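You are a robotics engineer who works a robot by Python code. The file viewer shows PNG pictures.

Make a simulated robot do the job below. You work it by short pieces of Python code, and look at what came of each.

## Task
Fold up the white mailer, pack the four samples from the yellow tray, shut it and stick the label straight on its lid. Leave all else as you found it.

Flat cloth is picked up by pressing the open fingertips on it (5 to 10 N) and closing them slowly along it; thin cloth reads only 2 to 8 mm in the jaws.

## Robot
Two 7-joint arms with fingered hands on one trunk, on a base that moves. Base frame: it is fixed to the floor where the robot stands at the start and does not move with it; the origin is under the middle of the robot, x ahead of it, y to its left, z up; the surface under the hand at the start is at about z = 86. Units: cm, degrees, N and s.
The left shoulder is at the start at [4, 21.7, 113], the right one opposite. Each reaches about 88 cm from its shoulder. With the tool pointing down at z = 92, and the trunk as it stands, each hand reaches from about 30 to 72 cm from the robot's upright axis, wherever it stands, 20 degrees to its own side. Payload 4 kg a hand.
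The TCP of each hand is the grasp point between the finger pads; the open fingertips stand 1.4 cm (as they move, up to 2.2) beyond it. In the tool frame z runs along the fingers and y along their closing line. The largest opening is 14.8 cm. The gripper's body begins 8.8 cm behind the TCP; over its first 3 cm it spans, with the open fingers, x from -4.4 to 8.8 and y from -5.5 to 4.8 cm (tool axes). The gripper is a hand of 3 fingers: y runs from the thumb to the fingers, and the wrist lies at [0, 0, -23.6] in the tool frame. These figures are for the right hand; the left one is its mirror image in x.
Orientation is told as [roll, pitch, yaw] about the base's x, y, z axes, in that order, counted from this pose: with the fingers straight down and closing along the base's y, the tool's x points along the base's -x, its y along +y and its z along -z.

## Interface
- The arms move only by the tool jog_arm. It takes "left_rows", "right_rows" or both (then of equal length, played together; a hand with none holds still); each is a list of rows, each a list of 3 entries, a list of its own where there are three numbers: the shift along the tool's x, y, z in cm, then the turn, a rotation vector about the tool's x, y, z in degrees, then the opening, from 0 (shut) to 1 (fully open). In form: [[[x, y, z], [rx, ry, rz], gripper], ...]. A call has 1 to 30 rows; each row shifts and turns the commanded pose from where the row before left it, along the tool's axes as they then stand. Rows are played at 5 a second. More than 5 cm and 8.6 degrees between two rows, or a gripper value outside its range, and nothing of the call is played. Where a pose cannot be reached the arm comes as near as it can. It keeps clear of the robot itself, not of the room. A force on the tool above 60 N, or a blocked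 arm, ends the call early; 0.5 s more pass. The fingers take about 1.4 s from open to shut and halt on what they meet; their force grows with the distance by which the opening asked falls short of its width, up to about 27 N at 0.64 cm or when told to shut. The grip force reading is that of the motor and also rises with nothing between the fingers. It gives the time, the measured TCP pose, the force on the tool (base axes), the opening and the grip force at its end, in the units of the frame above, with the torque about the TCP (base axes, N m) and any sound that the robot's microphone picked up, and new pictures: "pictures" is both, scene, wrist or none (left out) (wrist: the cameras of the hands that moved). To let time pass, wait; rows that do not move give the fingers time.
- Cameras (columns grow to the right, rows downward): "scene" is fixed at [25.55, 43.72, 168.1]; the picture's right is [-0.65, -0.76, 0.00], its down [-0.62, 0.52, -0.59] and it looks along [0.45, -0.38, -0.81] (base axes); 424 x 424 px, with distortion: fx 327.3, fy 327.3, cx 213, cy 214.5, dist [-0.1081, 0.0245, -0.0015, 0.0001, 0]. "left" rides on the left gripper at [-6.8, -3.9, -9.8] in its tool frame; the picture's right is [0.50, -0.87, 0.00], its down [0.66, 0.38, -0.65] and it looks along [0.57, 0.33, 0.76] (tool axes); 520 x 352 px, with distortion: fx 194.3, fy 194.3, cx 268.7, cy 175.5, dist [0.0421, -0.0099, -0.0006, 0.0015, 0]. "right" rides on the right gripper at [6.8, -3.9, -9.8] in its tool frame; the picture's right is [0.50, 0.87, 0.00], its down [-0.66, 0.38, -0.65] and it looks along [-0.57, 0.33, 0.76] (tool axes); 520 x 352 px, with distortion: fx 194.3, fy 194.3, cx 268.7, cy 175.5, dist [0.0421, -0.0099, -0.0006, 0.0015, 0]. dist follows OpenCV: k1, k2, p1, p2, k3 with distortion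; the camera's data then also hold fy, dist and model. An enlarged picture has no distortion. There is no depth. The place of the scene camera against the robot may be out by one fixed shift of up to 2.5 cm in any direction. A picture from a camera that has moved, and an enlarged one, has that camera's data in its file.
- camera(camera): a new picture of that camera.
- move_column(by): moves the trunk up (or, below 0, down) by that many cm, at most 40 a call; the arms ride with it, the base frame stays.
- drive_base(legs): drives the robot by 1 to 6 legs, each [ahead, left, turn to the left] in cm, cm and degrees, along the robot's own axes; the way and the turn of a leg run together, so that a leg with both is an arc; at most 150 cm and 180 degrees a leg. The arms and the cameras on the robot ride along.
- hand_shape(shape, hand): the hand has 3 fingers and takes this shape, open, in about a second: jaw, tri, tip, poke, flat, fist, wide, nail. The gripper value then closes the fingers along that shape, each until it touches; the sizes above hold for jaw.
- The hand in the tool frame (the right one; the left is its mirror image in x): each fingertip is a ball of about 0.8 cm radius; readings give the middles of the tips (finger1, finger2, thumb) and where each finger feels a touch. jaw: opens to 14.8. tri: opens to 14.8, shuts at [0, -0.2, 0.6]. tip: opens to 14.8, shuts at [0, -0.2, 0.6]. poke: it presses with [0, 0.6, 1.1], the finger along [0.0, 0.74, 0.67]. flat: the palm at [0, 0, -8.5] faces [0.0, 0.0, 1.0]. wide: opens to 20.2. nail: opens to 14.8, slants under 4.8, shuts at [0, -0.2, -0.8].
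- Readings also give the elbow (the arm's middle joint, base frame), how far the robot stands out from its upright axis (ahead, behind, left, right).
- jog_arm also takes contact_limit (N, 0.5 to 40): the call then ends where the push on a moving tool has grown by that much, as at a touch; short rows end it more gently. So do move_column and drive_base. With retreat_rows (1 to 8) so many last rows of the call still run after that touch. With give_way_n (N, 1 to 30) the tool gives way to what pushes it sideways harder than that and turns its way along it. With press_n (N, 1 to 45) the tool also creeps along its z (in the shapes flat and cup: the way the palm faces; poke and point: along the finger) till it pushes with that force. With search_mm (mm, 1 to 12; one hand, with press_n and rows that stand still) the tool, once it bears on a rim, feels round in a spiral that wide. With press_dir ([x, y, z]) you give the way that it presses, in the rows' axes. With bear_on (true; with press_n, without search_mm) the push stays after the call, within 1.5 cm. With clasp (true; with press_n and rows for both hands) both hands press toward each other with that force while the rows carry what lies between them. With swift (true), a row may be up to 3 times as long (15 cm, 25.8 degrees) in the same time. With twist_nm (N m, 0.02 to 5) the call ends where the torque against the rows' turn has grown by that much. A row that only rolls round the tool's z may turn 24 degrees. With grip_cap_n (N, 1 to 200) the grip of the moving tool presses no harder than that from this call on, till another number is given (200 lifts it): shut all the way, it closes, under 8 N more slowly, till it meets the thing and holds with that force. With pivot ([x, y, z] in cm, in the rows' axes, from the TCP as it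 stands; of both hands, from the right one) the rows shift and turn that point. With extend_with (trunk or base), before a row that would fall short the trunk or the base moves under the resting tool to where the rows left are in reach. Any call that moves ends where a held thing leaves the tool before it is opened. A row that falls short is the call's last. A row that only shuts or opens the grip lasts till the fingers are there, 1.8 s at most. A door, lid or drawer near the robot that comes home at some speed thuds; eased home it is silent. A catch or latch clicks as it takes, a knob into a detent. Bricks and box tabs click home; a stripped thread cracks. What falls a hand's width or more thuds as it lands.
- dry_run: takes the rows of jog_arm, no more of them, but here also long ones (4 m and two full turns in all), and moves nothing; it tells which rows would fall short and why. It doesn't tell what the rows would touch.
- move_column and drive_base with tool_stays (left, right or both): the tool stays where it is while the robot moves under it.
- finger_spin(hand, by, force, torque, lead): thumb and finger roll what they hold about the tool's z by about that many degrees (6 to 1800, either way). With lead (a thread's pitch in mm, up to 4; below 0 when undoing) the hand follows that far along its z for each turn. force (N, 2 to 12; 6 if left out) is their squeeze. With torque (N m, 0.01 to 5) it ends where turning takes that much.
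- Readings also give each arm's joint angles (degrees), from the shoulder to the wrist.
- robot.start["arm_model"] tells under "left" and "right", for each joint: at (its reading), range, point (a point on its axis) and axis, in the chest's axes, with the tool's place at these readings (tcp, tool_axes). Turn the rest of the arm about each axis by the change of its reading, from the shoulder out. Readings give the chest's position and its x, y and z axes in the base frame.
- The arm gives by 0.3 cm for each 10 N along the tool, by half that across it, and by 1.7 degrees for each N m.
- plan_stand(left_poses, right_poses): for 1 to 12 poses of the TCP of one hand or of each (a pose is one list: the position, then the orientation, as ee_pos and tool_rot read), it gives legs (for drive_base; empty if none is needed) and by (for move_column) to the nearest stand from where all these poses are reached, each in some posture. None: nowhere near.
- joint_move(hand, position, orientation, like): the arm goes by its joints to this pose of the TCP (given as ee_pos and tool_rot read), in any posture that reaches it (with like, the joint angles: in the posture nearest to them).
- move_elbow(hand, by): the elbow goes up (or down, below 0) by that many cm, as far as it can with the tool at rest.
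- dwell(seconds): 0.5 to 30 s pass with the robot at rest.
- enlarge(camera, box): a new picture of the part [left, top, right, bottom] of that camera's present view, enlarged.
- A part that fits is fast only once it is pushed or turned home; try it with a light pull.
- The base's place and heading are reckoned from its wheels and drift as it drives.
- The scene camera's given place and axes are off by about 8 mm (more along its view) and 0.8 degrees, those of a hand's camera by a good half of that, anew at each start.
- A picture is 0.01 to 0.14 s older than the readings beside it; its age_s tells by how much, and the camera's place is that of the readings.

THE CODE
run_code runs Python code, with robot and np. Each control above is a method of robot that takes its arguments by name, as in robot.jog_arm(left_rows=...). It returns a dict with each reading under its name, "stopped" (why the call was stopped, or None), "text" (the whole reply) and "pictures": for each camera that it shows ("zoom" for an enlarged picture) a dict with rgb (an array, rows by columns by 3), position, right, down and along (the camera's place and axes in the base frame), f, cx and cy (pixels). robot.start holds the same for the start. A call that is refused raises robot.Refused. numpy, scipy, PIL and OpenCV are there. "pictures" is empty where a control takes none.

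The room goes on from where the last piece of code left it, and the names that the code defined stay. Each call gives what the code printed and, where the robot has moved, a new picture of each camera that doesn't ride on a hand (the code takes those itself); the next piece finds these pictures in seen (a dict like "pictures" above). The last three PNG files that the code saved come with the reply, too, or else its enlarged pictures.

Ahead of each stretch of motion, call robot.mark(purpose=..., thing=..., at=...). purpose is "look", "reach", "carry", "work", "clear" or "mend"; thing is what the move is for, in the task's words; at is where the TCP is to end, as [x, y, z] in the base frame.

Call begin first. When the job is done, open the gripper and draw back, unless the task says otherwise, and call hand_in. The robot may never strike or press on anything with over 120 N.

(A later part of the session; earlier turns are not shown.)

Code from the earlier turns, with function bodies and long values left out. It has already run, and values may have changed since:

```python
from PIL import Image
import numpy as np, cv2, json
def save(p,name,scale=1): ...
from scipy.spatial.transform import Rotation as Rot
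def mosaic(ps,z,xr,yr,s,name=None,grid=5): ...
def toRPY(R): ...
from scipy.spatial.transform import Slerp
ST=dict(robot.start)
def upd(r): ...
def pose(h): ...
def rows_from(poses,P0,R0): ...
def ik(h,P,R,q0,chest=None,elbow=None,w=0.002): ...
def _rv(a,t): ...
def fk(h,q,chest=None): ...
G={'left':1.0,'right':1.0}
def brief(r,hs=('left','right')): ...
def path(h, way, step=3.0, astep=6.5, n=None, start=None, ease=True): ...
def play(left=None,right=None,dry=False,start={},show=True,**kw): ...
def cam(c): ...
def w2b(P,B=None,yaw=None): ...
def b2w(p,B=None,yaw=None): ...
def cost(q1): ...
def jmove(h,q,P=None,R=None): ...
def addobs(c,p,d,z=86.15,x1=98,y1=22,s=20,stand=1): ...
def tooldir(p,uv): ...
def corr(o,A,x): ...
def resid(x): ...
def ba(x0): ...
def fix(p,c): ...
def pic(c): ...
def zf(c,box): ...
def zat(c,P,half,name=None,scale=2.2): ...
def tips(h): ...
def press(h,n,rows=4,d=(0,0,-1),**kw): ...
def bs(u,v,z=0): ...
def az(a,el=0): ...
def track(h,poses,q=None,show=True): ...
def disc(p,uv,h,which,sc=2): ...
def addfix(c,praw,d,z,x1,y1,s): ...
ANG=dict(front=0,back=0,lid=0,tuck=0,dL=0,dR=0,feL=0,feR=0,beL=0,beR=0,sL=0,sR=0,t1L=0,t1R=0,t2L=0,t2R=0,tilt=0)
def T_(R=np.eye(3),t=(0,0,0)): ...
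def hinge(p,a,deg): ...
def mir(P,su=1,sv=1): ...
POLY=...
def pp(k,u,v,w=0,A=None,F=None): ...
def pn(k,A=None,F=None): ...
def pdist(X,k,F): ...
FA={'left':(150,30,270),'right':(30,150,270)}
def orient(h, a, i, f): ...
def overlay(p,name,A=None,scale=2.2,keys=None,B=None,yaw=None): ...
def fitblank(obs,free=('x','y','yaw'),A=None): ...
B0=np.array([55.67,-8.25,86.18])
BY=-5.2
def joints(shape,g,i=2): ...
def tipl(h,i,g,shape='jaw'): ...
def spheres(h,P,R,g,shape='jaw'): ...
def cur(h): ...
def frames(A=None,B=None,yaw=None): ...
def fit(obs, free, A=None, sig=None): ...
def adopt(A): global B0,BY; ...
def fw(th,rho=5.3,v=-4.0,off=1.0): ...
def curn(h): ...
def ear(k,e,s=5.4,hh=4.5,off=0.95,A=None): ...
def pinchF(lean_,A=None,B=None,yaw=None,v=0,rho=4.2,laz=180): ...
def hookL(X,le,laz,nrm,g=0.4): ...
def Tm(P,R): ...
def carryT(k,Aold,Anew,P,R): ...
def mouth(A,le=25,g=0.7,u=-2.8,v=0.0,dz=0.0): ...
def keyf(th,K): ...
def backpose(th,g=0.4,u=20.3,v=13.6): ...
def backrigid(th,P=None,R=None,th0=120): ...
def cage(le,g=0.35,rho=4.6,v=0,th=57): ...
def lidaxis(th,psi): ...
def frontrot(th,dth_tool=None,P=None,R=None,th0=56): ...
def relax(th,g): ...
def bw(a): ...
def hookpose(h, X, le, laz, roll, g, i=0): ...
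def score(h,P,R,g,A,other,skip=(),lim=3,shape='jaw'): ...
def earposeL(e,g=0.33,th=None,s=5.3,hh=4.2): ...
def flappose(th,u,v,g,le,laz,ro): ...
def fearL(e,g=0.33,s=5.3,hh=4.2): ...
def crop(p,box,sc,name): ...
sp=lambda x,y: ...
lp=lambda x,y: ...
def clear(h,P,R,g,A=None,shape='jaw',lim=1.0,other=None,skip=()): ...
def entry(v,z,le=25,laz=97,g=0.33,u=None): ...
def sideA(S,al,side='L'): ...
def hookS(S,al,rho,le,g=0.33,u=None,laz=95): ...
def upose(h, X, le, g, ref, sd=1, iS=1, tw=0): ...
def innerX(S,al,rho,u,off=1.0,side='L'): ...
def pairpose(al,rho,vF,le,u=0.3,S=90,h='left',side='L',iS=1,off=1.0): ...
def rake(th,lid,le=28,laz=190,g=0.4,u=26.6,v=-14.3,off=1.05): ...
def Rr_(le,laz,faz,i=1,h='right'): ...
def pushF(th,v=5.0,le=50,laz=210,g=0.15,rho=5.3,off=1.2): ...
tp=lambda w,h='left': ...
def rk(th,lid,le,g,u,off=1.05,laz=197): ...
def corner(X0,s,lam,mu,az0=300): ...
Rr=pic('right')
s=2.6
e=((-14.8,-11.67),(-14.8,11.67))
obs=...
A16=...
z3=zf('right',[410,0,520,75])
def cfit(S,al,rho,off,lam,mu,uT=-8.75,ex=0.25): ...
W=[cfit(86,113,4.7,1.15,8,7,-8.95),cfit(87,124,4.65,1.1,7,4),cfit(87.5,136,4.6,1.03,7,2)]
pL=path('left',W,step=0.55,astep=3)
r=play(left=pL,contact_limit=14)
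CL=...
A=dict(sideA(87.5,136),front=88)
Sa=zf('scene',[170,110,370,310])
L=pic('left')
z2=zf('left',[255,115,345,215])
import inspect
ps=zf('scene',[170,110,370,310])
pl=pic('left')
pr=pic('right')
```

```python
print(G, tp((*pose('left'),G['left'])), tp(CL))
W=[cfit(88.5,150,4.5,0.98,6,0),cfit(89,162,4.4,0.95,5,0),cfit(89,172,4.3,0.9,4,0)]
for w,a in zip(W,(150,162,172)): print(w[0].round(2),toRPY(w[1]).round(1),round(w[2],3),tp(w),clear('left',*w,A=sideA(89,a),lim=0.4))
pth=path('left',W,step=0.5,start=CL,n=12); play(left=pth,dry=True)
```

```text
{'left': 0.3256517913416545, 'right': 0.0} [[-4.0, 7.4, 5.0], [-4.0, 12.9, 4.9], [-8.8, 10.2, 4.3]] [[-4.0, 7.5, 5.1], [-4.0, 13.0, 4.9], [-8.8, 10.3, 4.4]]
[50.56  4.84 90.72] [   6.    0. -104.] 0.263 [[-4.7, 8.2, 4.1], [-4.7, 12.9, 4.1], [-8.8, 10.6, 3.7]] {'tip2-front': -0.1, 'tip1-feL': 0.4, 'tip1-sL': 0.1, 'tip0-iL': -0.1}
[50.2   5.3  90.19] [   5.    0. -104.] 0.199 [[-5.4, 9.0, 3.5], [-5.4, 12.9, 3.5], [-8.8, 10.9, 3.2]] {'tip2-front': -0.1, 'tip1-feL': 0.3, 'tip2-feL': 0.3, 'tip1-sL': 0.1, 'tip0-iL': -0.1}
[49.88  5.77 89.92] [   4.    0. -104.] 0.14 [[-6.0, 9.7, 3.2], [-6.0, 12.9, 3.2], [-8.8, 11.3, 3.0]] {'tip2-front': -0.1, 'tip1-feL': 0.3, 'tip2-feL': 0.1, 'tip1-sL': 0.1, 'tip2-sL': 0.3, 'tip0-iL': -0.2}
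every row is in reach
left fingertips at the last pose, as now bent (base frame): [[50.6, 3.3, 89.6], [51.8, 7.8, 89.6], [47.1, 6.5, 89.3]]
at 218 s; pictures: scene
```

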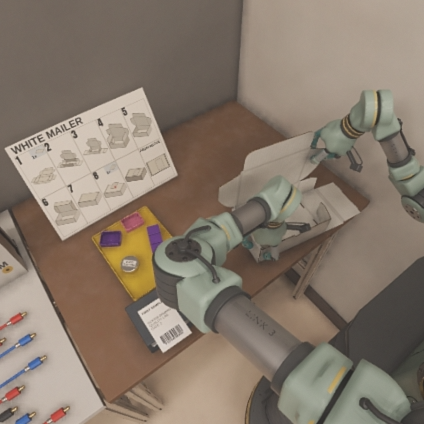

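```python
robot.mark(purpose='work',thing='white mailer: left inner wall',at=W[-1][0].round(1).tolist())
r=play(left=pth,start={'left':CL[:2]},contact_limit=14)
CL=W[-1] if not r['stopped'] else (*pose('left'),G['left'])
print(w2b(np.array([pose('left')[0]+pose('left')[1]@np.array(t) for t in ST['left_fingertips']])).round(1))
ANG.update(**sideA(89,172))
pl=pic('left'); overlay(pl,'b.png',scale=2.2)
pr=pic('right'); overlay(pr,'c.png',scale=2.2)
```

```text
t 221.2 stopped: None
  left [49.99, 5.41, 90.03] [4.1, 0.6, -104.2] F [1.3, -3.2, 5.0] gap 2.31 grip 15.2 q [76.6, 13.9, -102.6, 92.6, -134.7, 88.9, -131.6] elbow [43.81, 32.48, 121.83]
  > left_touch: [[-0.23, 0.48, 0.15], [0.71, 0.59, 0.3], [-0.04, -0.91, 0.32]]
  > right_still pressing with: 5
  > right_touch: [[0.22, 0.05, 0.6], [-0.56, 0.29, 0.13], -]
  > left joints allow a turn about the tool's z of: [50.0, -320.0]
  > stops so far: 1
[[-6.4 10.3  3.7]
 [-6.2 12.3  3.6]
 [-8.1 11.   3.5]]
at 221 s; pictures: scene, b.png, c.png
```

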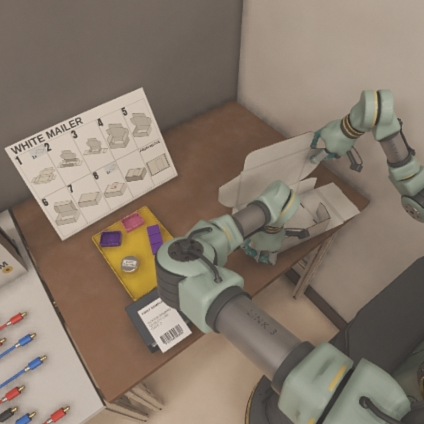

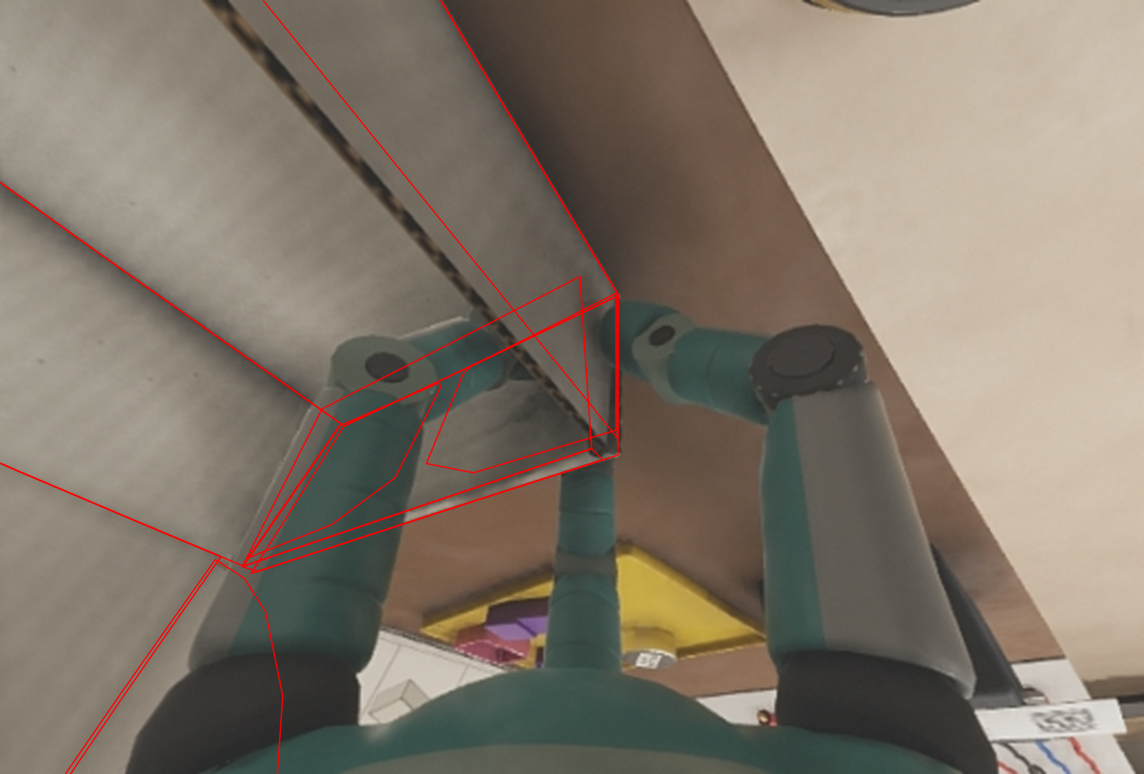

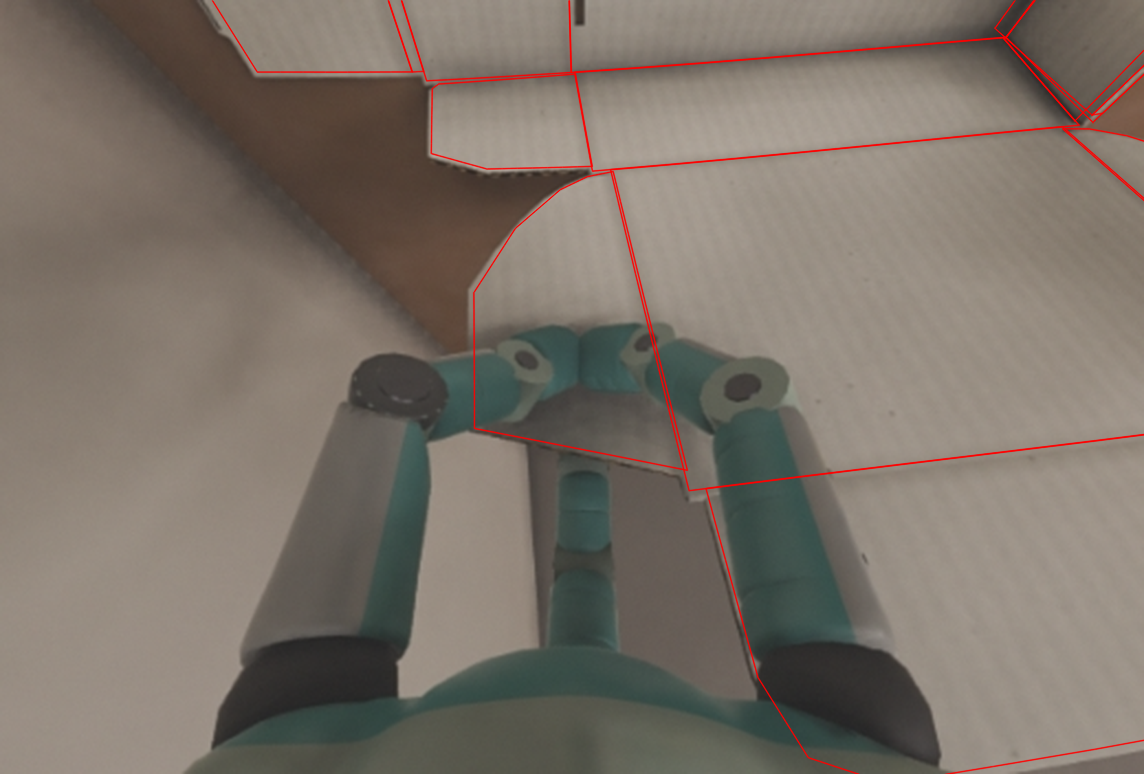

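```python
print(ST['left_fingertips'],[tipl('left',i,0.156).round(2) for i in range(3)])
z=zf('left',[140,90,340,270]); overlay(z,'a.png',scale=2.0)
z2=zf('right',[400,0,520,90]); overlay(z2,'b.png',scale=2.0); save(z,'c.png',2) if 0 else None
Image.fromarray(z['rgb']).resize((z['rgb'].shape[1]*2,z['rgb'].shape[0]*2),Image.LANCZOS).save('c.png')
print(z['rgb'].shape)
```

```text
[[-0.64, 0.39, 0.2], [1.29, 0.52, 0.28], [0.04, -1.34, 0.25]] [array([-1.69,  0.98,  0.6 ]), array([1.69, 0.98, 0.6 ]), array([-0.  , -1.95,  0.6 ])]
(353, 520, 3)
at 221 s; pictures: a.png, b.png, c.png
```

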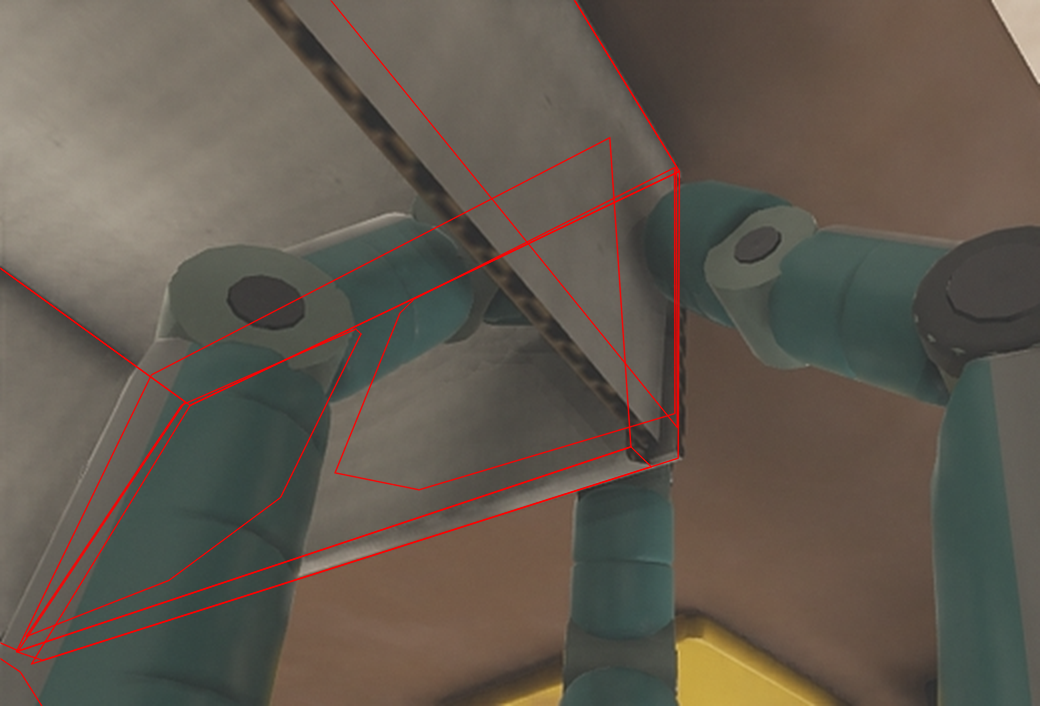

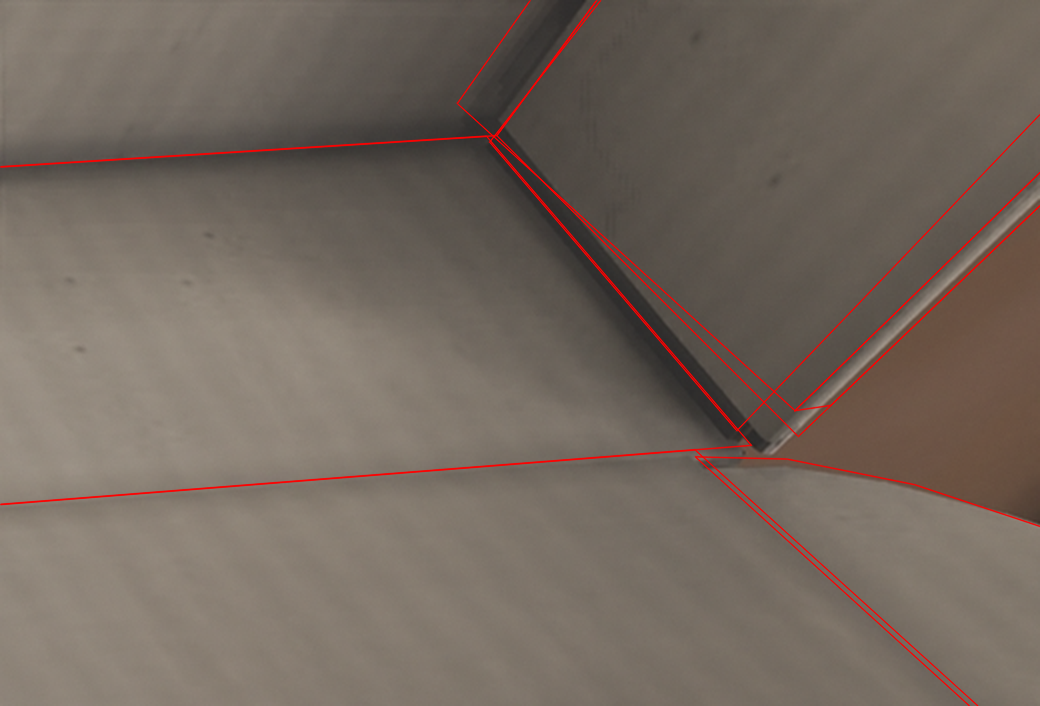

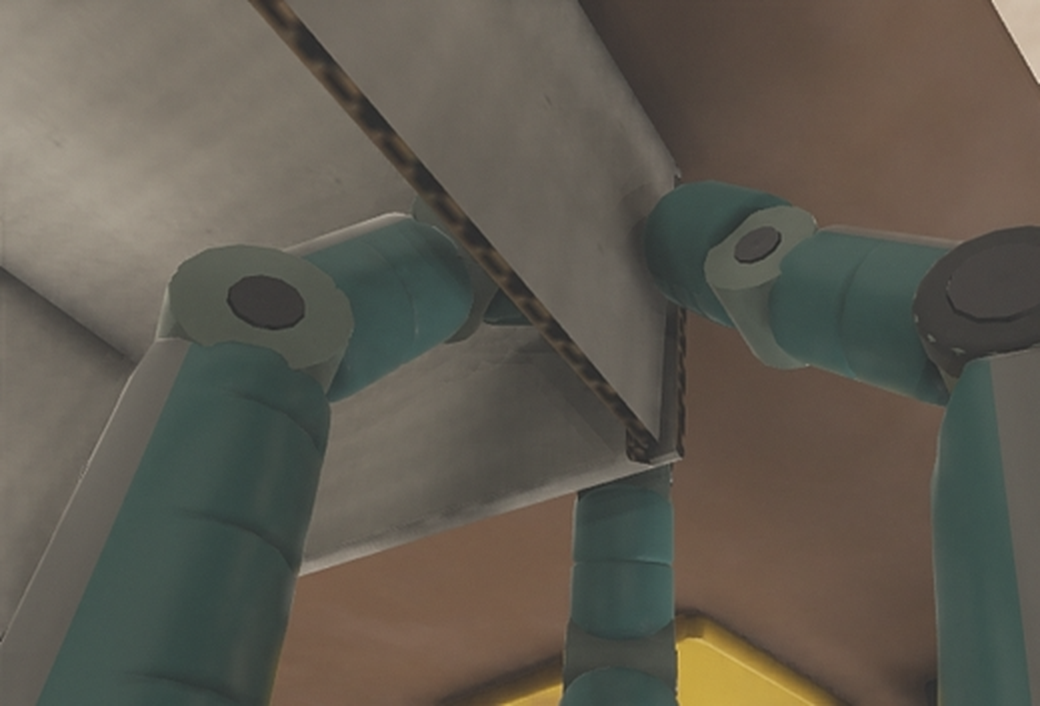

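```python
robot.mark(purpose='work',thing='white mailer: left inner wall tabs',at=[50,5.4,89.8])
P,R=pose('left')
r=upd(robot.jog_arm(left_rows=[[[0,0,0],[0,0,0],0.0]]*2)); G['left']=0.0; brief(r,['left'])
print(ST['left_fingertips'])
if 'click' not in r['text']:
    r=press('left',14,rows=6); print(ST['left_fingertips'])
z=zf('left',[140,90,340,270]); Image.fromarray(z['rgb']).resize((1040,706),Image.LANCZOS).save('a.png')
z2=zf('right',[400,0,520,90]); Image.fromarray(z2['rgb']).resize((1040,706),Image.LANCZOS).save('b.png')
```

```text
t 222.0 stopped: None
  left [49.8, 5.41, 90.07] [3.8, 0.7, -104.2] F [0.1, -2.4, 4.8] gap 2.19 grip 27.7 q [76.6, 13.9, -102.6, 92.7, -134.7, 88.9, -131.6] elbow [43.66, 32.17, 121.85]
  > left_mean force: [0.77, -2.25, 4.29]
  > left_touch: [[-0.17, 0.41, 0.29], [0.67, 0.48, 0.23], [-0.1, -0.85, 0.28]]
  > right_mean force: [-0.37, -1.18, 4.55]
  > right_still pressing with: 5
  > right_touch: [[0.14, -0.02, 0.58], [-0.6, 0.33, 0.25], -]
  > left joints allow a turn about the tool's z of: [50.0, -320.0]
  > stops so far: 1
[[-0.64, 0.39, 0.2], [1.2, 0.37, 0.29], [-0.02, -1.33, 0.21]]
t 223.8 stopped: None
  left [49.82, 5.56, 90.05] [4.1, 0.7, -104.3] F [-0.2, -0.1, 14.2] gap 2.19 grip 26.8 q [76.5, 13.8, -102.7, 92.4, -134.7, 88.7, -131.6] elbow [43.66, 32.17, 121.85]
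  > left_mean force: [-1.23, -0.74, 12.32]
  > left_touch: [[-0.22, 0.44, 0.37], [0.61, 0.49, 0.26], [-0.01, -0.76, 0.25]]
  > right_mean force: [-0.38, -1.1, 4.76]
  > right_still pressing with: 5
  > right_touch: [[0.21, -0.09, 0.59], [-0.58, 0.38, 0.28], -]
  > left joints allow a turn about the tool's z of: [50.0, -320.0]
  > stops so far: 1
[[-0.68, 0.32, 0.25], [1.21, 0.41, 0.2], [0.02, -1.26, 0.17]]
at 224 s; pictures: scene, a.png, b.png
```

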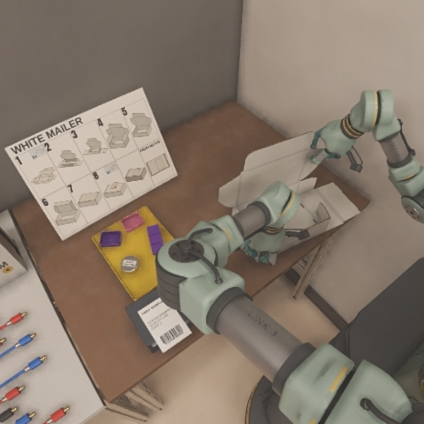

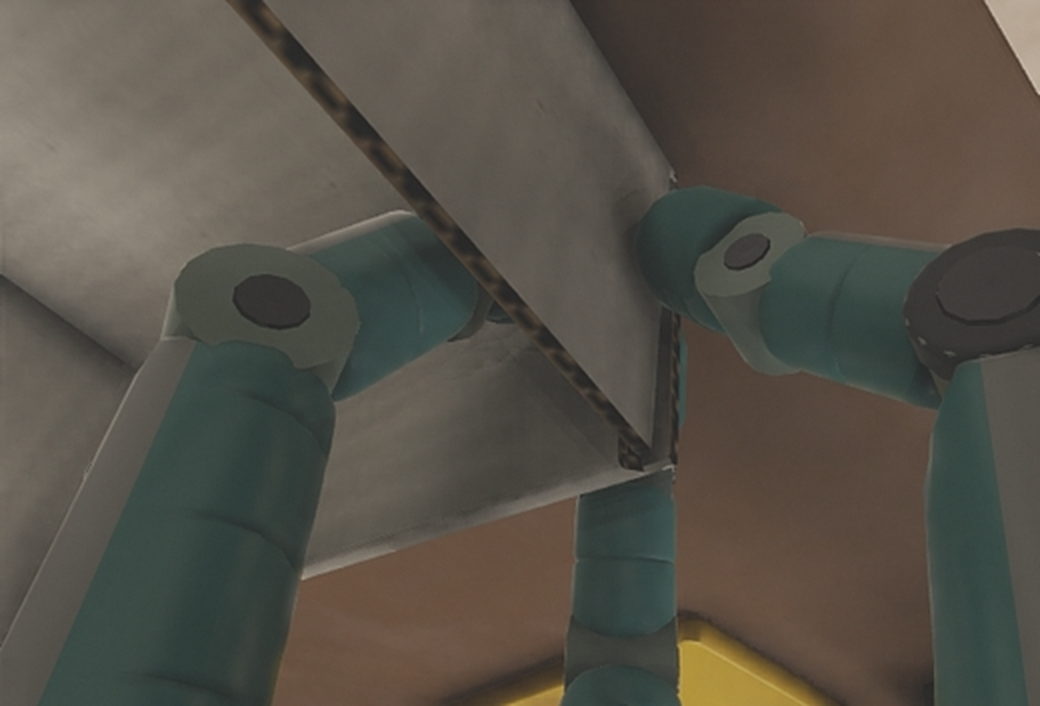

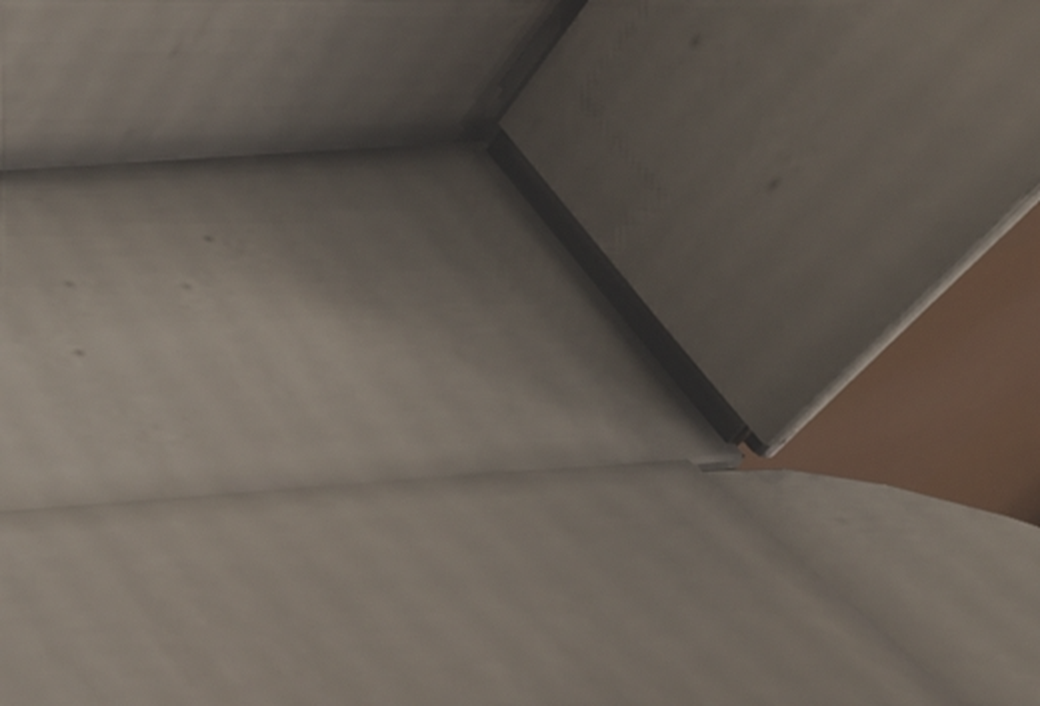

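```python
print([k for k in r.keys()]); print([l for l in r['text'].split('\n') if 'sound' in l or 'hear' in l])
ANG.update(front=92,sL=90,t1L=70,t2L=110)
P,R=pose('right'); print('right in blank',w2b(P).round(1),'axis',(-R[:,2]@_rv([0,0,1],np.radians(BY))).round(2),tp((P,R,0),'right'),ST['right_fingertips'])
print(joints('jaw',0,0),joints('jaw',0.33,0),FA)
OL=curn('left')
q0=np.array(ST['right_joint angles'])
for le in(40,50,58):
  for laz in(270,255,245):
    for u in(3.5,5):
      for i in(1,):
        a=bw(az(laz,90-le)); Rr=orient('right',a,i,[0,0,1.])
        o=sum(tipl('right',j,0) for j in range(3) if j!=i)/2
        Pp=b2w([u,11.2,7.5+0.9])-Rr@o
        q,e=ik('right',Pp,Rr,q0,w=0.004)
        print(le,laz,u,i,clear('right',Pp,Rr,0,lim=0.8,other=OL),q.round(0),round(e,2),fk('right',q)[2][3].round(0), round(np.degrees(Rot.from_matrix(R.T@Rr).magnitude())))
```

```text
['stopped', 'text', 't', 'left_ee_pos', 'left_tool_rot', 'left_ft_force', 'left_mean force', 'left_torque', 'left_finger_gap', 'left_grasp_force', 'left_shape', 'left_fingertips', 'left_touch', 'left_joint angles', 'left_elbow', 'right_ee_pos', 'right_tool_rot', 'right_ft_force', 'right_mean force', 'right_still pressing with', 'right_torque', 'right_finger_gap', 'right_grasp_force', 'right_shape', 'right_fingertips', 'right_touch', 'right_joint angles', 'right_elbow', "left joints allow a turn about the tool's z of", 'trunk travel left (down, up)', 'robot x, y, heading', 'stands out', 'chest position', 'chest axes', 'stops so far', 'pictures']
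[]
right in blank [  6.6 -13.2  18. ] axis [-0.4  -0.13  0.91] [[6.5, -12.5, 17.4], [7.6, -13.2, 17.8], [6.5, -13.8, 17.3]] [[0.6, 0.13, 0.13], [-1.04, 0.53, 0.44], [0.04, -0.88, 0.15]]
[[ 4.   -8.8 ]
 [ 4.86 -3.58]
 [ 2.7  -0.4 ]
 [ 0.8   0.6 ]] [[ 4.   -8.8 ]
 [ 5.66 -3.95]
 [ 4.58 -1.09]
 [ 3.24  0.6 ]] {'left': (150, 30, 270), 'right': (30, 150, 270)}
40 270 3.5 1 {'f2-lid': -0.8, 'palm-lid': -1.1, 'wrist-lid': -0.3, 'wrist-tuck': -3.5, 'tip0-sL': 0.4, 'tip2-sL': 0.4, 'f0-tL': 0.3, 'tip0-tL': -0.1, 'f2-tL': 0.3, 'tip2-tL': -0.1, 'f0-iL': 0.3, 'tip0-iL': 0.1, 'f2-iL': 0.3, 'tip2-iL': 0.1} [ 40. -10.   3.  74. 164. 129.   6.] 0.01 [ 30. -10. 105.] 89
40 270 5 1 {'f2-lid': -0.8, 'palm-lid': -0.9, 'wrist-lid': -1.5, 'cam-lid': 0.8, 'palm-tuck': 0.2, 'wrist-tuck': -5.0, 'f2-dL': 0.1, 'tip0-sL': 0.4, 'tip2-sL': 0.4, 'f0-tL': 0.3, 'tip0-tL': -0.1, 'f2-tL': 0.3, 'tip2-tL': -0.1, 'f0-iL': 0.3, 'tip0-iL': 0.1, 'f2-iL': 0.3, 'tip2-iL': 0.1} [ 42. -10.   5.  69. 164. 126.   5.] 0.01 [ 31. -10. 106.] 89
40 255 3.5 1 {'f2-lid': 0.4, 'palm-lid': 0.8, 'wrist-tuck': 0.4, 'f0-sL': 0.6, 'tip0-sL': 0.4, 'tip2-sL': 0.5, 'f0-tL': 0.1, 'tip0-tL': -0.1, 'f2-tL': 0.5, 'tip2-tL': -0.1, 'f0-iL': 0.2, 'tip0-iL': 0.2, 'f2-iL': 0.5, 'tip2-iL': 0.1} [ 34. -11.   0.  85. 164. 121.  25.] 0.01 [ 27.  -9. 103.] 75
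40 255 5 1 {'f2-lid': -0.8, 'palm-lid': -0.7, 'wrist-tuck': -1.1, 'f2-dL': 0.8, 'f0-sL': 0.6, 'tip0-sL': 0.4, 'tip2-sL': 0.5, 'f0-tL': 0.1, 'tip0-tL': -0.1, 'f2-tL': 0.5, 'tip2-tL': -0.1, 'f0-iL': 0.2, 'tip0-iL': 0.2, 'f2-iL': 0.5, 'tip2-iL': 0.1} [ 36. -12.   2.  81. 164. 119.  24.] 0.01 [ 28.  -8. 104.] 75
40 245 3.5 1 {'f0-sL': 0.5, 'tip0-sL': 0.3, 'tip2-sL': 0.6, 'f0-tL': -0.0, 'tip0-tL': -0.0, 'f2-tL': 0.7, 'tip2-tL': -0.0, 'f0-iL': 0.2, 'tip0-iL': 0.2, 'f2-iL': 0.6, 'tip2-iL': 0.1, 'f0-hand': -0.1, 'palm-hand': -0.3, 'wrist-hand': -0.0} [ 30. -11.  -4.  91. 164. 115.  39.] 0.01 [ 25.  -9. 101.] 65
40 245 5 1 {'f2-lid': -0.1, 'palm-lid': 0.3, 'f0-sL': 0.5, 'tip0-sL': 0.3, 'tip2-sL': 0.6, 'f0-tL': -0.0, 'tip0-tL': -0.0, 'f2-tL': 0.7, 'tip2-tL': -0.0, 'f0-iL': 0.2, 'tip0-iL': 0.2, 'f2-iL': 0.6, 'tip2-iL': 0.1, 'wrist-hand': 0.6} [ 32. -11.  -2.  87. 164. 114.  38.] 0.01 [ 26.  -8. 102.] 65
50 270 3.5 1 {'f2-lid': -0.8, 'palm-lid': -1.0, 'wrist-lid': -2.4, 'wrist-tuck': -3.3, 'f0-sL': 0.8, 'tip0-sL': 0.4, 'f2-sL': 0.8, 'tip2-sL': 0.4, 'f0-tL': 0.2, 'tip0-tL': -0.1, 'f2-tL': 0.2, 'tip2-tL': -0.1, 'f0-iL': 0.2, 'tip0-iL': 0.1, 'f2-iL': 0.2, 'tip2-iL': 0.1, 'wrist-dR': -0.9} [ 38. -14.  15.  73. 164. 129.  -4.] 0.01 [ 29.  -8. 105.] 91
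50 270 5 1 {'f2-back': 0.6, 'f2-lid': -0.8, 'palm-lid': -0.8, 'wrist-lid': -3.5, 'wrist-tuck': -4.8, 'f2-dL': 0.1, 'f0-sL': 0.8, 'tip0-sL': 0.4, 'f2-sL': 0.8, 'tip2-sL': 0.4, 'f0-tL': 0.2, 'tip0-tL': -0.1, 'f2-tL': 0.2, 'tip2-tL': -0.1, 'f0-iL': 0.2, 'tip0-iL': 0.1, 'f2-iL': 0.2, 'tip2-iL': 0.1, 'wrist-dR': -1.6} [ 41. -14.  17.  68. 164. 127.  -5.] 0.01 [ 30.  -8. 106.] 91
50 255 3.5 1 {'f2-lid': 0.6, 'f0-sL': 0.5, 'tip0-sL': 0.4, 'tip2-sL': 0.5, 'f0-tL': -0.1, 'tip0-tL': -0.1, 'f2-tL': 0.5, 'tip2-tL': -0.1, 'f0-iL': 0.1, 'tip0-iL': 0.2, 'f2-iL': 0.4, 'tip2-iL': 0.1, 'f0-hand': 0.7} [ 31. -18.  15.  86. 164. 120.  12.] 0.01 [ 26.  -5. 102.] 77
50 255 5 1 {'f2-lid': -0.8, 'palm-lid': -0.3, 'wrist-lid': 0.5, 'wrist-tuck': -0.1, 'f2-dL': 0.8, 'f0-sL': 0.5, 'tip0-sL': 0.4, 'tip2-sL': 0.5, 'f0-tL': -0.1, 'tip0-tL': -0.1, 'f2-tL': 0.5, 'tip2-tL': -0.1, 'f0-iL': 0.1, 'tip0-iL': 0.2, 'f2-iL': 0.4, 'tip2-iL': 0.1} [ 34. -18.  17.  82. 164. 119.  12.] 0.01 [ 27.  -5. 103.] 77
50 245 3.5 1 {'f0-sL': 0.4, 'tip0-sL': 0.3, 'tip2-sL': 0.6, 'f0-tL': -0.1, 'tip0-tL': -0.0, 'f2-tL': 0.7, 'tip2-tL': -0.0, 'f0-iL': 0.1, 'tip0-iL': 0.2, 'f2-iL': 0.5, 'tip2-iL': 0.1, 'f0-hand': 0.1, 'palm-hand': 0.1} [ 27. -20.  12.  93. 164. 112.  25.] 0.01 [ 23.  -4. 101.] 67
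50 245 5 1 {'f2-lid': 0.0, 'f0-sL': 0.4, 'tip0-sL': 0.3, 'tip2-sL': 0.6, 'f0-tL': -0.1, 'tip0-tL': -0.0, 'f2-tL': 0.7, 'tip2-tL': -0.0, 'f0-iL': 0.1, 'tip0-iL': 0.2, 'f2-iL': 0.5, 'tip2-iL': 0.1} [ 29. -20.  14.  89. 164. 111.  24.] 0.01 [ 24.  -4. 102.] 67
58 270 3.5 1 {'f2-lid': -0.7, 'palm-lid': -0.9, 'wrist-lid': -3.2, 'wrist-tuck': -3.2, 'f0-sL': 0.7, 'tip0-sL': 0.4, 'f2-sL': 0.7, 'tip2-sL': 0.4, 'f0-tL': 0.1, 'tip0-tL': -0.1, 'f2-tL': 0.1, 'tip2-tL': -0.1, 'f0-iL': 0.1, 'tip0-iL': 0.1, 'f2-iL': 0.1, 'tip2-iL': 0.1, 'wrist-dR': -2.8} [ 39. -16.  25.  71. 164. 130. -12.] 0.01 [ 29.  -7. 105.] 92
58 270 5 1 {'f2-back': 0.4, 'f2-lid': -0.8, 'palm-lid': -0.9, 'wrist-lid': -4.7, 'wrist-tuck': -4.7, 'f2-dL': 0.1, 'f0-sL': 0.7, 'tip0-sL': 0.4, 'f2-sL': 0.7, 'tip2-sL': 0.4, 'f0-tL': 0.1, 'tip0-tL': -0.1, 'f2-tL': 0.1, 'tip2-tL': -0.1, 'f0-iL': 0.1, 'tip0-iL': 0.1, 'f2-iL': 0.1, 'tip2-iL': 0.1, 'wrist-dR': -4.2} [ 42. -16.  27.  66. 164. 128. -12.] 0.01 [ 30.  -7. 106.] 92
58 255 3.5 1 {'f2-lid': 0.6, 'f0-sL': 0.4, 'tip0-sL': 0.4, 'tip2-sL': 0.5, 'f0-tL': -0.1, 'tip0-tL': -0.1, 'f2-tL': 0.4, 'tip2-tL': -0.1, 'f0-iL': -0.0, 'tip0-iL': 0.2, 'f2-iL': 0.3, 'tip2-iL': 0.1, 'f0-hand': 0.6} [ 32. -23.  27.  85. 164. 121.   1.] 0.01 [ 25.  -3. 103.] 79
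58 255 5 1 {'f2-back': 0.7, 'f2-lid': -0.8, 'palm-lid': 0.0, 'wrist-lid': 0.6, 'wrist-tuck': 0.6, 'f2-dL': 0.8, 'f0-sL': 0.4, 'tip0-sL': 0.4, 'tip2-sL': 0.5, 'f0-tL': -0.1, 'tip0-tL': -0.1, 'f2-tL': 0.4, 'tip2-tL': -0.1, 'f0-iL': -0.0, 'tip0-iL': 0.2, 'f2-iL': 0.3, 'tip2-iL': 0.1} [ 34. -22.  29.  81. 164. 119.   1.] 0.01 [ 27.  -3. 104.] 79
58 245 3.5 1 {'f0-sL': 0.3, 'tip0-sL': 0.3, 'tip2-sL': 0.6, 'f0-tL': -0.3, 'tip0-tL': -0.0, 'f2-tL': 0.6, 'tip2-tL': -0.0, 'f0-iL': -0.1, 'tip0-iL': 0.2, 'f2-iL': 0.5, 'tip2-iL': 0.1, 'f0-hand': -0.3, 'palm-hand': 0.3} [ 28. -23.  20.  92. 164. 115.  16.] 1.21 [ 23.  -2. 102.] 70
58 245 5 1 {'f2-lid': 0.1, 'f0-sL': 0.3, 'tip0-sL': 0.3, 'tip2-sL': 0.6, 'f0-tL': -0.3, 'tip0-tL': -0.0, 'f2-tL': 0.6, 'tip2-tL': -0.0, 'f0-iL': -0.1, 'tip0-iL': 0.2, 'f2-iL': 0.5, 'tip2-iL': 0.1} [ 30. -23.  23.  89. 164. 113.  14.] 1.15 [ 25.  -2. 103.] 70
at 224 s; pictures: none, as the robot has not moved
```

```python
print([j['range'] for j in robot.start['arm_model']['right']['joints']] if 'joints' in robot.start['arm_model']['right'] else robot.start['arm_model']['right'])
for le,laz,u in((50,252,3.8),(56,253,3.8),(45,252,3.8)):
  for ro in range(0,360,60):
    Pp,Rr,_=hookpose('right',b2w([u,11.2,8.4]),le,laz,90+ro,0,1)
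    Pp=b2w([u,11.2,8.4])-Rr@[0,0,0.6]
    q,e=ik('right',Pp,Rr,q0,w=0.004)
    c=clear('right',Pp,Rr,0,lim=0.6,other=OL); c={k:v for k,v in c.items() if k[-2:] not in('sL','tL','iL')}
    print(le,laz,ro,c,q.round(0),round(e,2),fk('right',q)[2][3].round(0), round(np.degrees(Rot.from_matrix(R.T@Rr).magnitude())))
```

```text
{'at': [113.07, -23.86, 107.63, 85.02, 36.93, 101.7, 1.59], 'range': [[-66.0, 170.0], [-23.0, 147.0], [-147.0, 147.0], [2.0, 144.0], [-164.0, 164.0], [-164.0, 164.0], [-172.0, 172.0]], 'point': [[3.45, -14.7, 0.09], [3.45, -21.72, 0.09], [12.65, -17.29, 4.06], [35.54, -9.57, 12.96], [42.77, -15.54, 13.24], [53.07, -31.27, 11.47], [53.12, -31.27, 5.97]], 'axis': [[0.0, -1.0, -0.0005], [0.3964, 0.0005, -0.9181], [0.8396, 0.4043, 0.3627], [0.2653, 0.2774, -0.9234], [0.5451, -0.8331, -0.0937], [0.8701, 0.0243, -0.4923], [0.009, 0.0006, -1.0]], 'slides': [False, False, False, False, False, False, False], 'tcp': [53.28, -31.26, -12.09], 'tool_axes': [[-1.0, 0.0, -0.009], [0.0, 1.0, 0.0006], [0.009, 0.0006, -1.0]]}
50 252 0 {} [ 30. -18.  15.  88. 164. 118.  15.] 0.01 [ 25.  -5. 102.] 74
50 252 60 {'f1-lid': -0.5, 'tip2-beL': 0.6, 'f0-hand': 0.3} [ 30. -18.  15.  88. 164. 118.  75.] 0.01 [ 25.  -5. 102.] 40
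50 252 120 {'cam-hand': -2.0} [ 31. -22.  21.  88. 158. 121. 128.] 0.0 [ 25.  -3. 103.] 68
50 252 180 {'f0-lid': -0.5, 'tip1-beL': 0.6, 'f2-hand': 0.3} [ 37. -23.  30.  82. 150. 130. 172.] 2.34 [ 28.  -3. 105.] 120
50 252 240 {'cam-lid': -0.5} [ 56. -23.  72.  67.  99. 164. 172.] 9.0 [ 34.  -5. 112.] 177
50 252 300 {'f2-lid': -0.5, 'cam-lid': -1.5, 'tip0-beL': 0.6, 'f1-hand': 0.3} [ 30. -18.  15.  88. 164. 118. -45.] 0.02 [ 25.  -5. 102.] 127
56 253 0 {'f2-lid': 0.6} [ 31. -22.  25.  87. 164. 119.   5.] 0.01 [ 25.  -3. 103.] 76
56 253 60 {'f1-lid': -0.4, 'tip2-beL': 0.5, 'f0-hand': 0.4} [ 31. -22.  25.  87. 164. 119.  65.] 0.01 [ 25.  -3. 103.] 45
56 253 120 {'f1-lid': 0.6, 'cam-hand': -1.4} [ 31. -23.  26.  86. 163. 120. 124.] 0.01 [ 25.  -2. 103.] 71
56 253 180 {'f0-lid': -0.4, 'tip1-beL': 0.5, 'f2-hand': 0.4} [ 35. -23.  33.  82. 157. 127. 172.] 1.74 [ 27.  -3. 104.] 122
56 253 240 {'f0-lid': 0.6, 'cam-lid': -0.7} [ 90. -23. 147.  85.  99. 101. 172.] 2.88 [ 39.  -4. 128.] 177
56 253 300 {'f2-lid': -0.4, 'cam-lid': -1.5, 'tip0-beL': 0.5, 'f1-hand': 0.4} [ 31. -22.  25.  87. 164. 119. -55.] 0.02 [ 25.  -3. 103.] 128
45 252 0 {'f2-lid': 0.6} [ 31. -15.   7.  87. 164. 118.  22.] 0.01 [ 26.  -7. 102.] 73
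45 252 60 {'f1-lid': -0.7, 'f1-dL': 0.4, 'f0-hand': 0.3, 'cam-hand': 0.4} [ 31. -15.   7.  87. 164. 118.  82.] 0.01 [ 26.  -7. 102.] 36
45 252 120 {'f1-lid': 0.6, 'cam-hand': -2.4} [ 32. -21.  16.  87. 153. 123. 131.] 0.0 [ 26.  -3. 103.] 65
45 252 180 {'f0-lid': -0.7, 'f0-dL': 0.4, 'f2-hand': 0.3} [ 38. -23.  28.  82. 143. 133. 172.] 2.57 [ 28.  -3. 105.] 119
45 252 240 {'f0-lid': 0.6, 'cam-lid': -0.4, 'cam-tuck': 0.5} [ 56. -23.  69.  67.  96. 164. 172.] 9.64 [ 35.  -5. 113.] 176
45 252 300 {'f2-lid': -0.7, 'cam-lid': -1.6, 'f2-dL': 0.4, 'f1-hand': 0.3} [ 31. -15.   7.  87. 164. 118. -38.] 0.02 [ 26.  -7. 102.] 127
at 224 s; pictures: none, as the robot has not moved
```

```python
def chk(h,pth,A=None,lim=0.3,other=None,every=1,shape='jaw',drop=()):
    for i,w in enumerate(pth):
        if i%every and i<len(pth)-1: continue
        c=clear(h,*w,A=A[i] if isinstance(A,list) else A,lim=lim,other=other,shape=shape); c={k:v for k,v in c.items() if k.split('-')[1] not in drop}
        if c: print(i,c)
P,R=pose('right')
def ptop(u,v,hh,le,laz,ro,g=0):
    _,Rr,_=hookpose('right',b2w([u,v,hh]),le,laz,90+ro,0,1); return b2w([u,v,hh])-Rr@[0,0,0.6],Rr,g
for le,laz,ro in((45,250,15),):
    w3=ptop(3.6,11.0,9.3,le,laz,ro); w2=ptop(1.5,3,13.5,le-4,laz-6,ro+10)
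    sl=Slerp([0,1],Rot.from_matrix([R,w2[1]]))
    W=[(P+bw([-0.1,-0.2,0.6]),R,0.22),(P+bw([-0.9,-0.6,4.3]),R,0.25),(P+bw([-5,1.5,4.0]),sl(0.3).as_matrix(),0.15),w2,w3]
    pth=path('right',W,step=2.8,astep=7); print(len(pth))
    chk('right',pth,other=OL,lim=0.5); track('right',pth); play(right=pth,dry=True)
```

```text
18
0 {'tip0-dR': 0.4, 'f1-dR': 0.5, 'tip1-dR': -0.1, 'tip2-dR': 0.3}
14 {'f0-hand': 0.0}
15 {'f0-hand': -0.2}
16 {'f0-hand': -0.2}
17 {'f0-hand': -0.1}
    [ 41.  21. -15. 105. 149. 149.  92.] 0.0 [ 27. -28. 107.]
    [ 45.  27. -17. 111. 154. 157.  90.] 0.0 [ 28. -31. 109.]
    [ 35.  17.  -9. 117. 163. 147.  80.] 0.0 [ 25. -26. 104.]
    [ 29.  -2.  -1. 105. 164. 132.  58.] 0.0 [ 24. -14. 100.]
    [ 30. -14.   5.  90. 164. 119.  40.] 0.0 [ 25.  -7. 102.]
every row is in reach
right fingertips at the last pose, as now bent (base frame): [[59.4, 2.8, 95.3], [60.9, 3.3, 96.1], [60.3, 2.1, 95.0]]
at 224 s; pictures: scene
```

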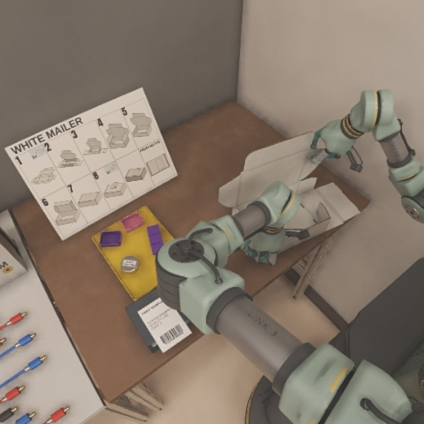

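```python
w3=ptop(3.7,11.0,9.4,46,251,6); w2=ptop(1.8,3,13.5,42,245,16)
sl=Slerp([0,1],Rot.from_matrix([R,w2[1]]))
W=[(P+bw([-0.1,-0.1,0.6]),R,0.22),(P+bw([-0.9,0.1,4.0]),R,0.25),(P+bw([-4.5,3,3.4]),sl(0.3).as_matrix(),0.15),w2,w3]
pth=path('right',W,step=2.8,astep=7); chk('right',pth,other=OL,lim=0.3); o=track('right',pth,show=False); print(min(fk('right',q)[2][3][1] for q,e in o))
robot.mark(purpose='reach',thing='white mailer: top of the left side wall',at=w3[0].round(1).tolist())
r=play(right=pth,contact_limit=None) if 0 else play(right=pth)
brief(r,['left'])
pr=pic('right'); overlay(pr,'a.png',scale=2.2)
ps=zf('scene',[170,110,370,310]); overlay(ps,'b.png',scale=2.2)
```

```text
0 {'tip1-dR': -0.1}
14 {'f0-hand': 0.3}
-30.703709700063726
t 227.7 stopped: stopped in row 17 (right hand): the arm was blocked (arm near the robot's body); the commanded pose is now the measured one
  right [58.96, 0.86, 96.97] [31.9, -33.4, 6.7] F [-0.7, 0.8, -0.3] gap 0.0 grip 14.1 q [29.0, -13.8, 7.5, 96.3, 159.6, 126.2, 30.0] elbow [24.74, -7.0, 101.33]
  > left_touch: [[-0.32, 0.4, 0.33], [0.63, 0.42, 0.3], [0.07, -0.77, 0.24]]
  > right hand out of reach, approached as far as the arm can: row 17 (row 17: the arm would meet the robot's body; short by 0.7 cm and 1.0 degrees)
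  > right joints allow a turn about the tool's z of: [0.0, -200.0]
  > stops so far: 2
  > stopped in row 17 (right hand): the arm was blocked (arm near the robot's body); the commanded pose is now the measured one
t 227.7 stopped: stopped in row 17 (right hand): the arm was blocked (arm near the robot's body); the commanded pose is now the measured one
  left [49.96, 5.64, 90.17] [3.8, 0.7, -104.1] F [-0.1, 0.0, 3.1] gap 2.16 grip 27.3 q [76.6, 13.8, -102.7, 92.7, -134.6, 89.0, -131.5] elbow [43.98, 32.28, 121.89]
  > left_touch: [[-0.32, 0.4, 0.33], [0.63, 0.42, 0.3], [0.07, -0.77, 0.24]]
  > right hand out of reach, approached as far as the arm can: row 17 (row 17: the arm would meet the robot's body; short by 0.7 cm and 1.0 degrees)
  > right joints allow a turn about the tool's z of: [0.0, -200.0]
  > stops so far: 2
  > stopped in row 17 (right hand): the arm was blocked (arm near the robot's body); the commanded pose is now the measured one
at 228 s; pictures: scene, a.png, b.png
```

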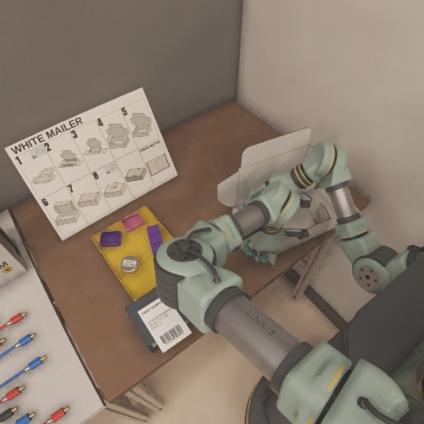

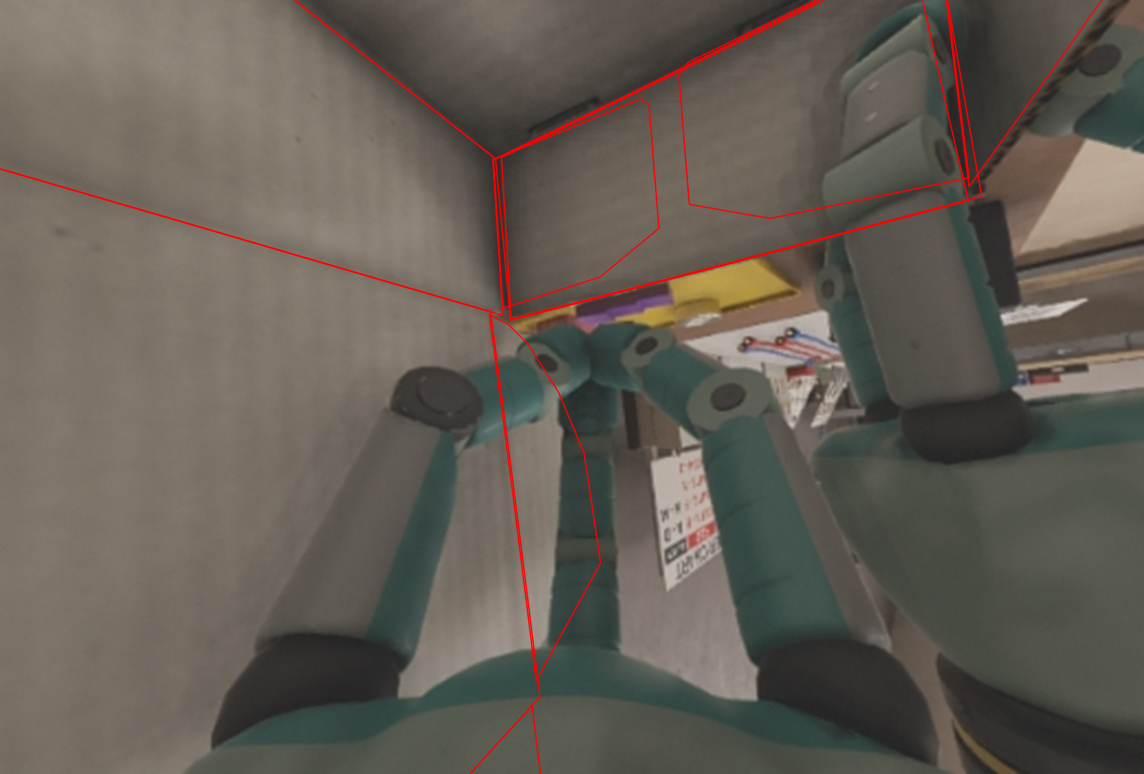

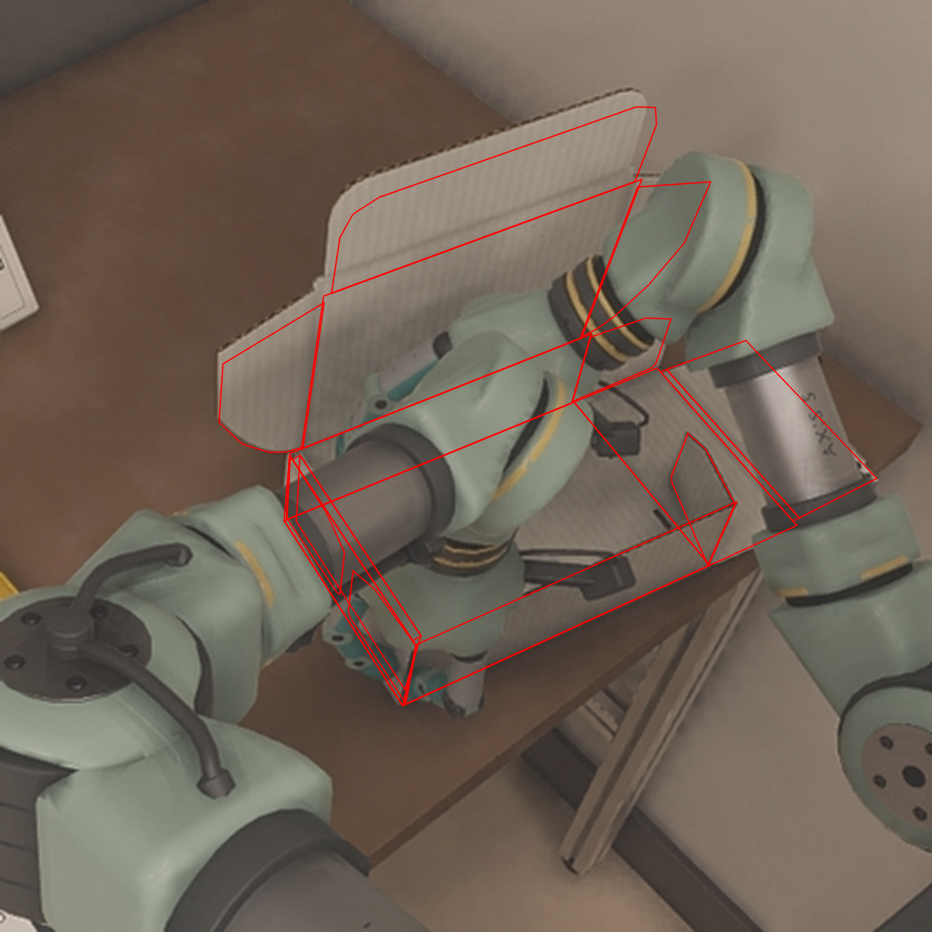

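```python
z=zf('right',[222,22,302,76]); Image.fromarray(z['rgb']).resize((1040,706),Image.LANCZOS).save('a.png')
z2=zf('right',[305,0,395,61]); Image.fromarray(z2['rgb']).resize((1040,706),Image.LANCZOS).save('b.png')
print(w2b(pose('right')[0]), w2b(z['position']))
```

```text
[ 3.03  8.74 10.79] [-3.24 -3.02 12.14]
at 228 s; pictures: a.png, b.png
```

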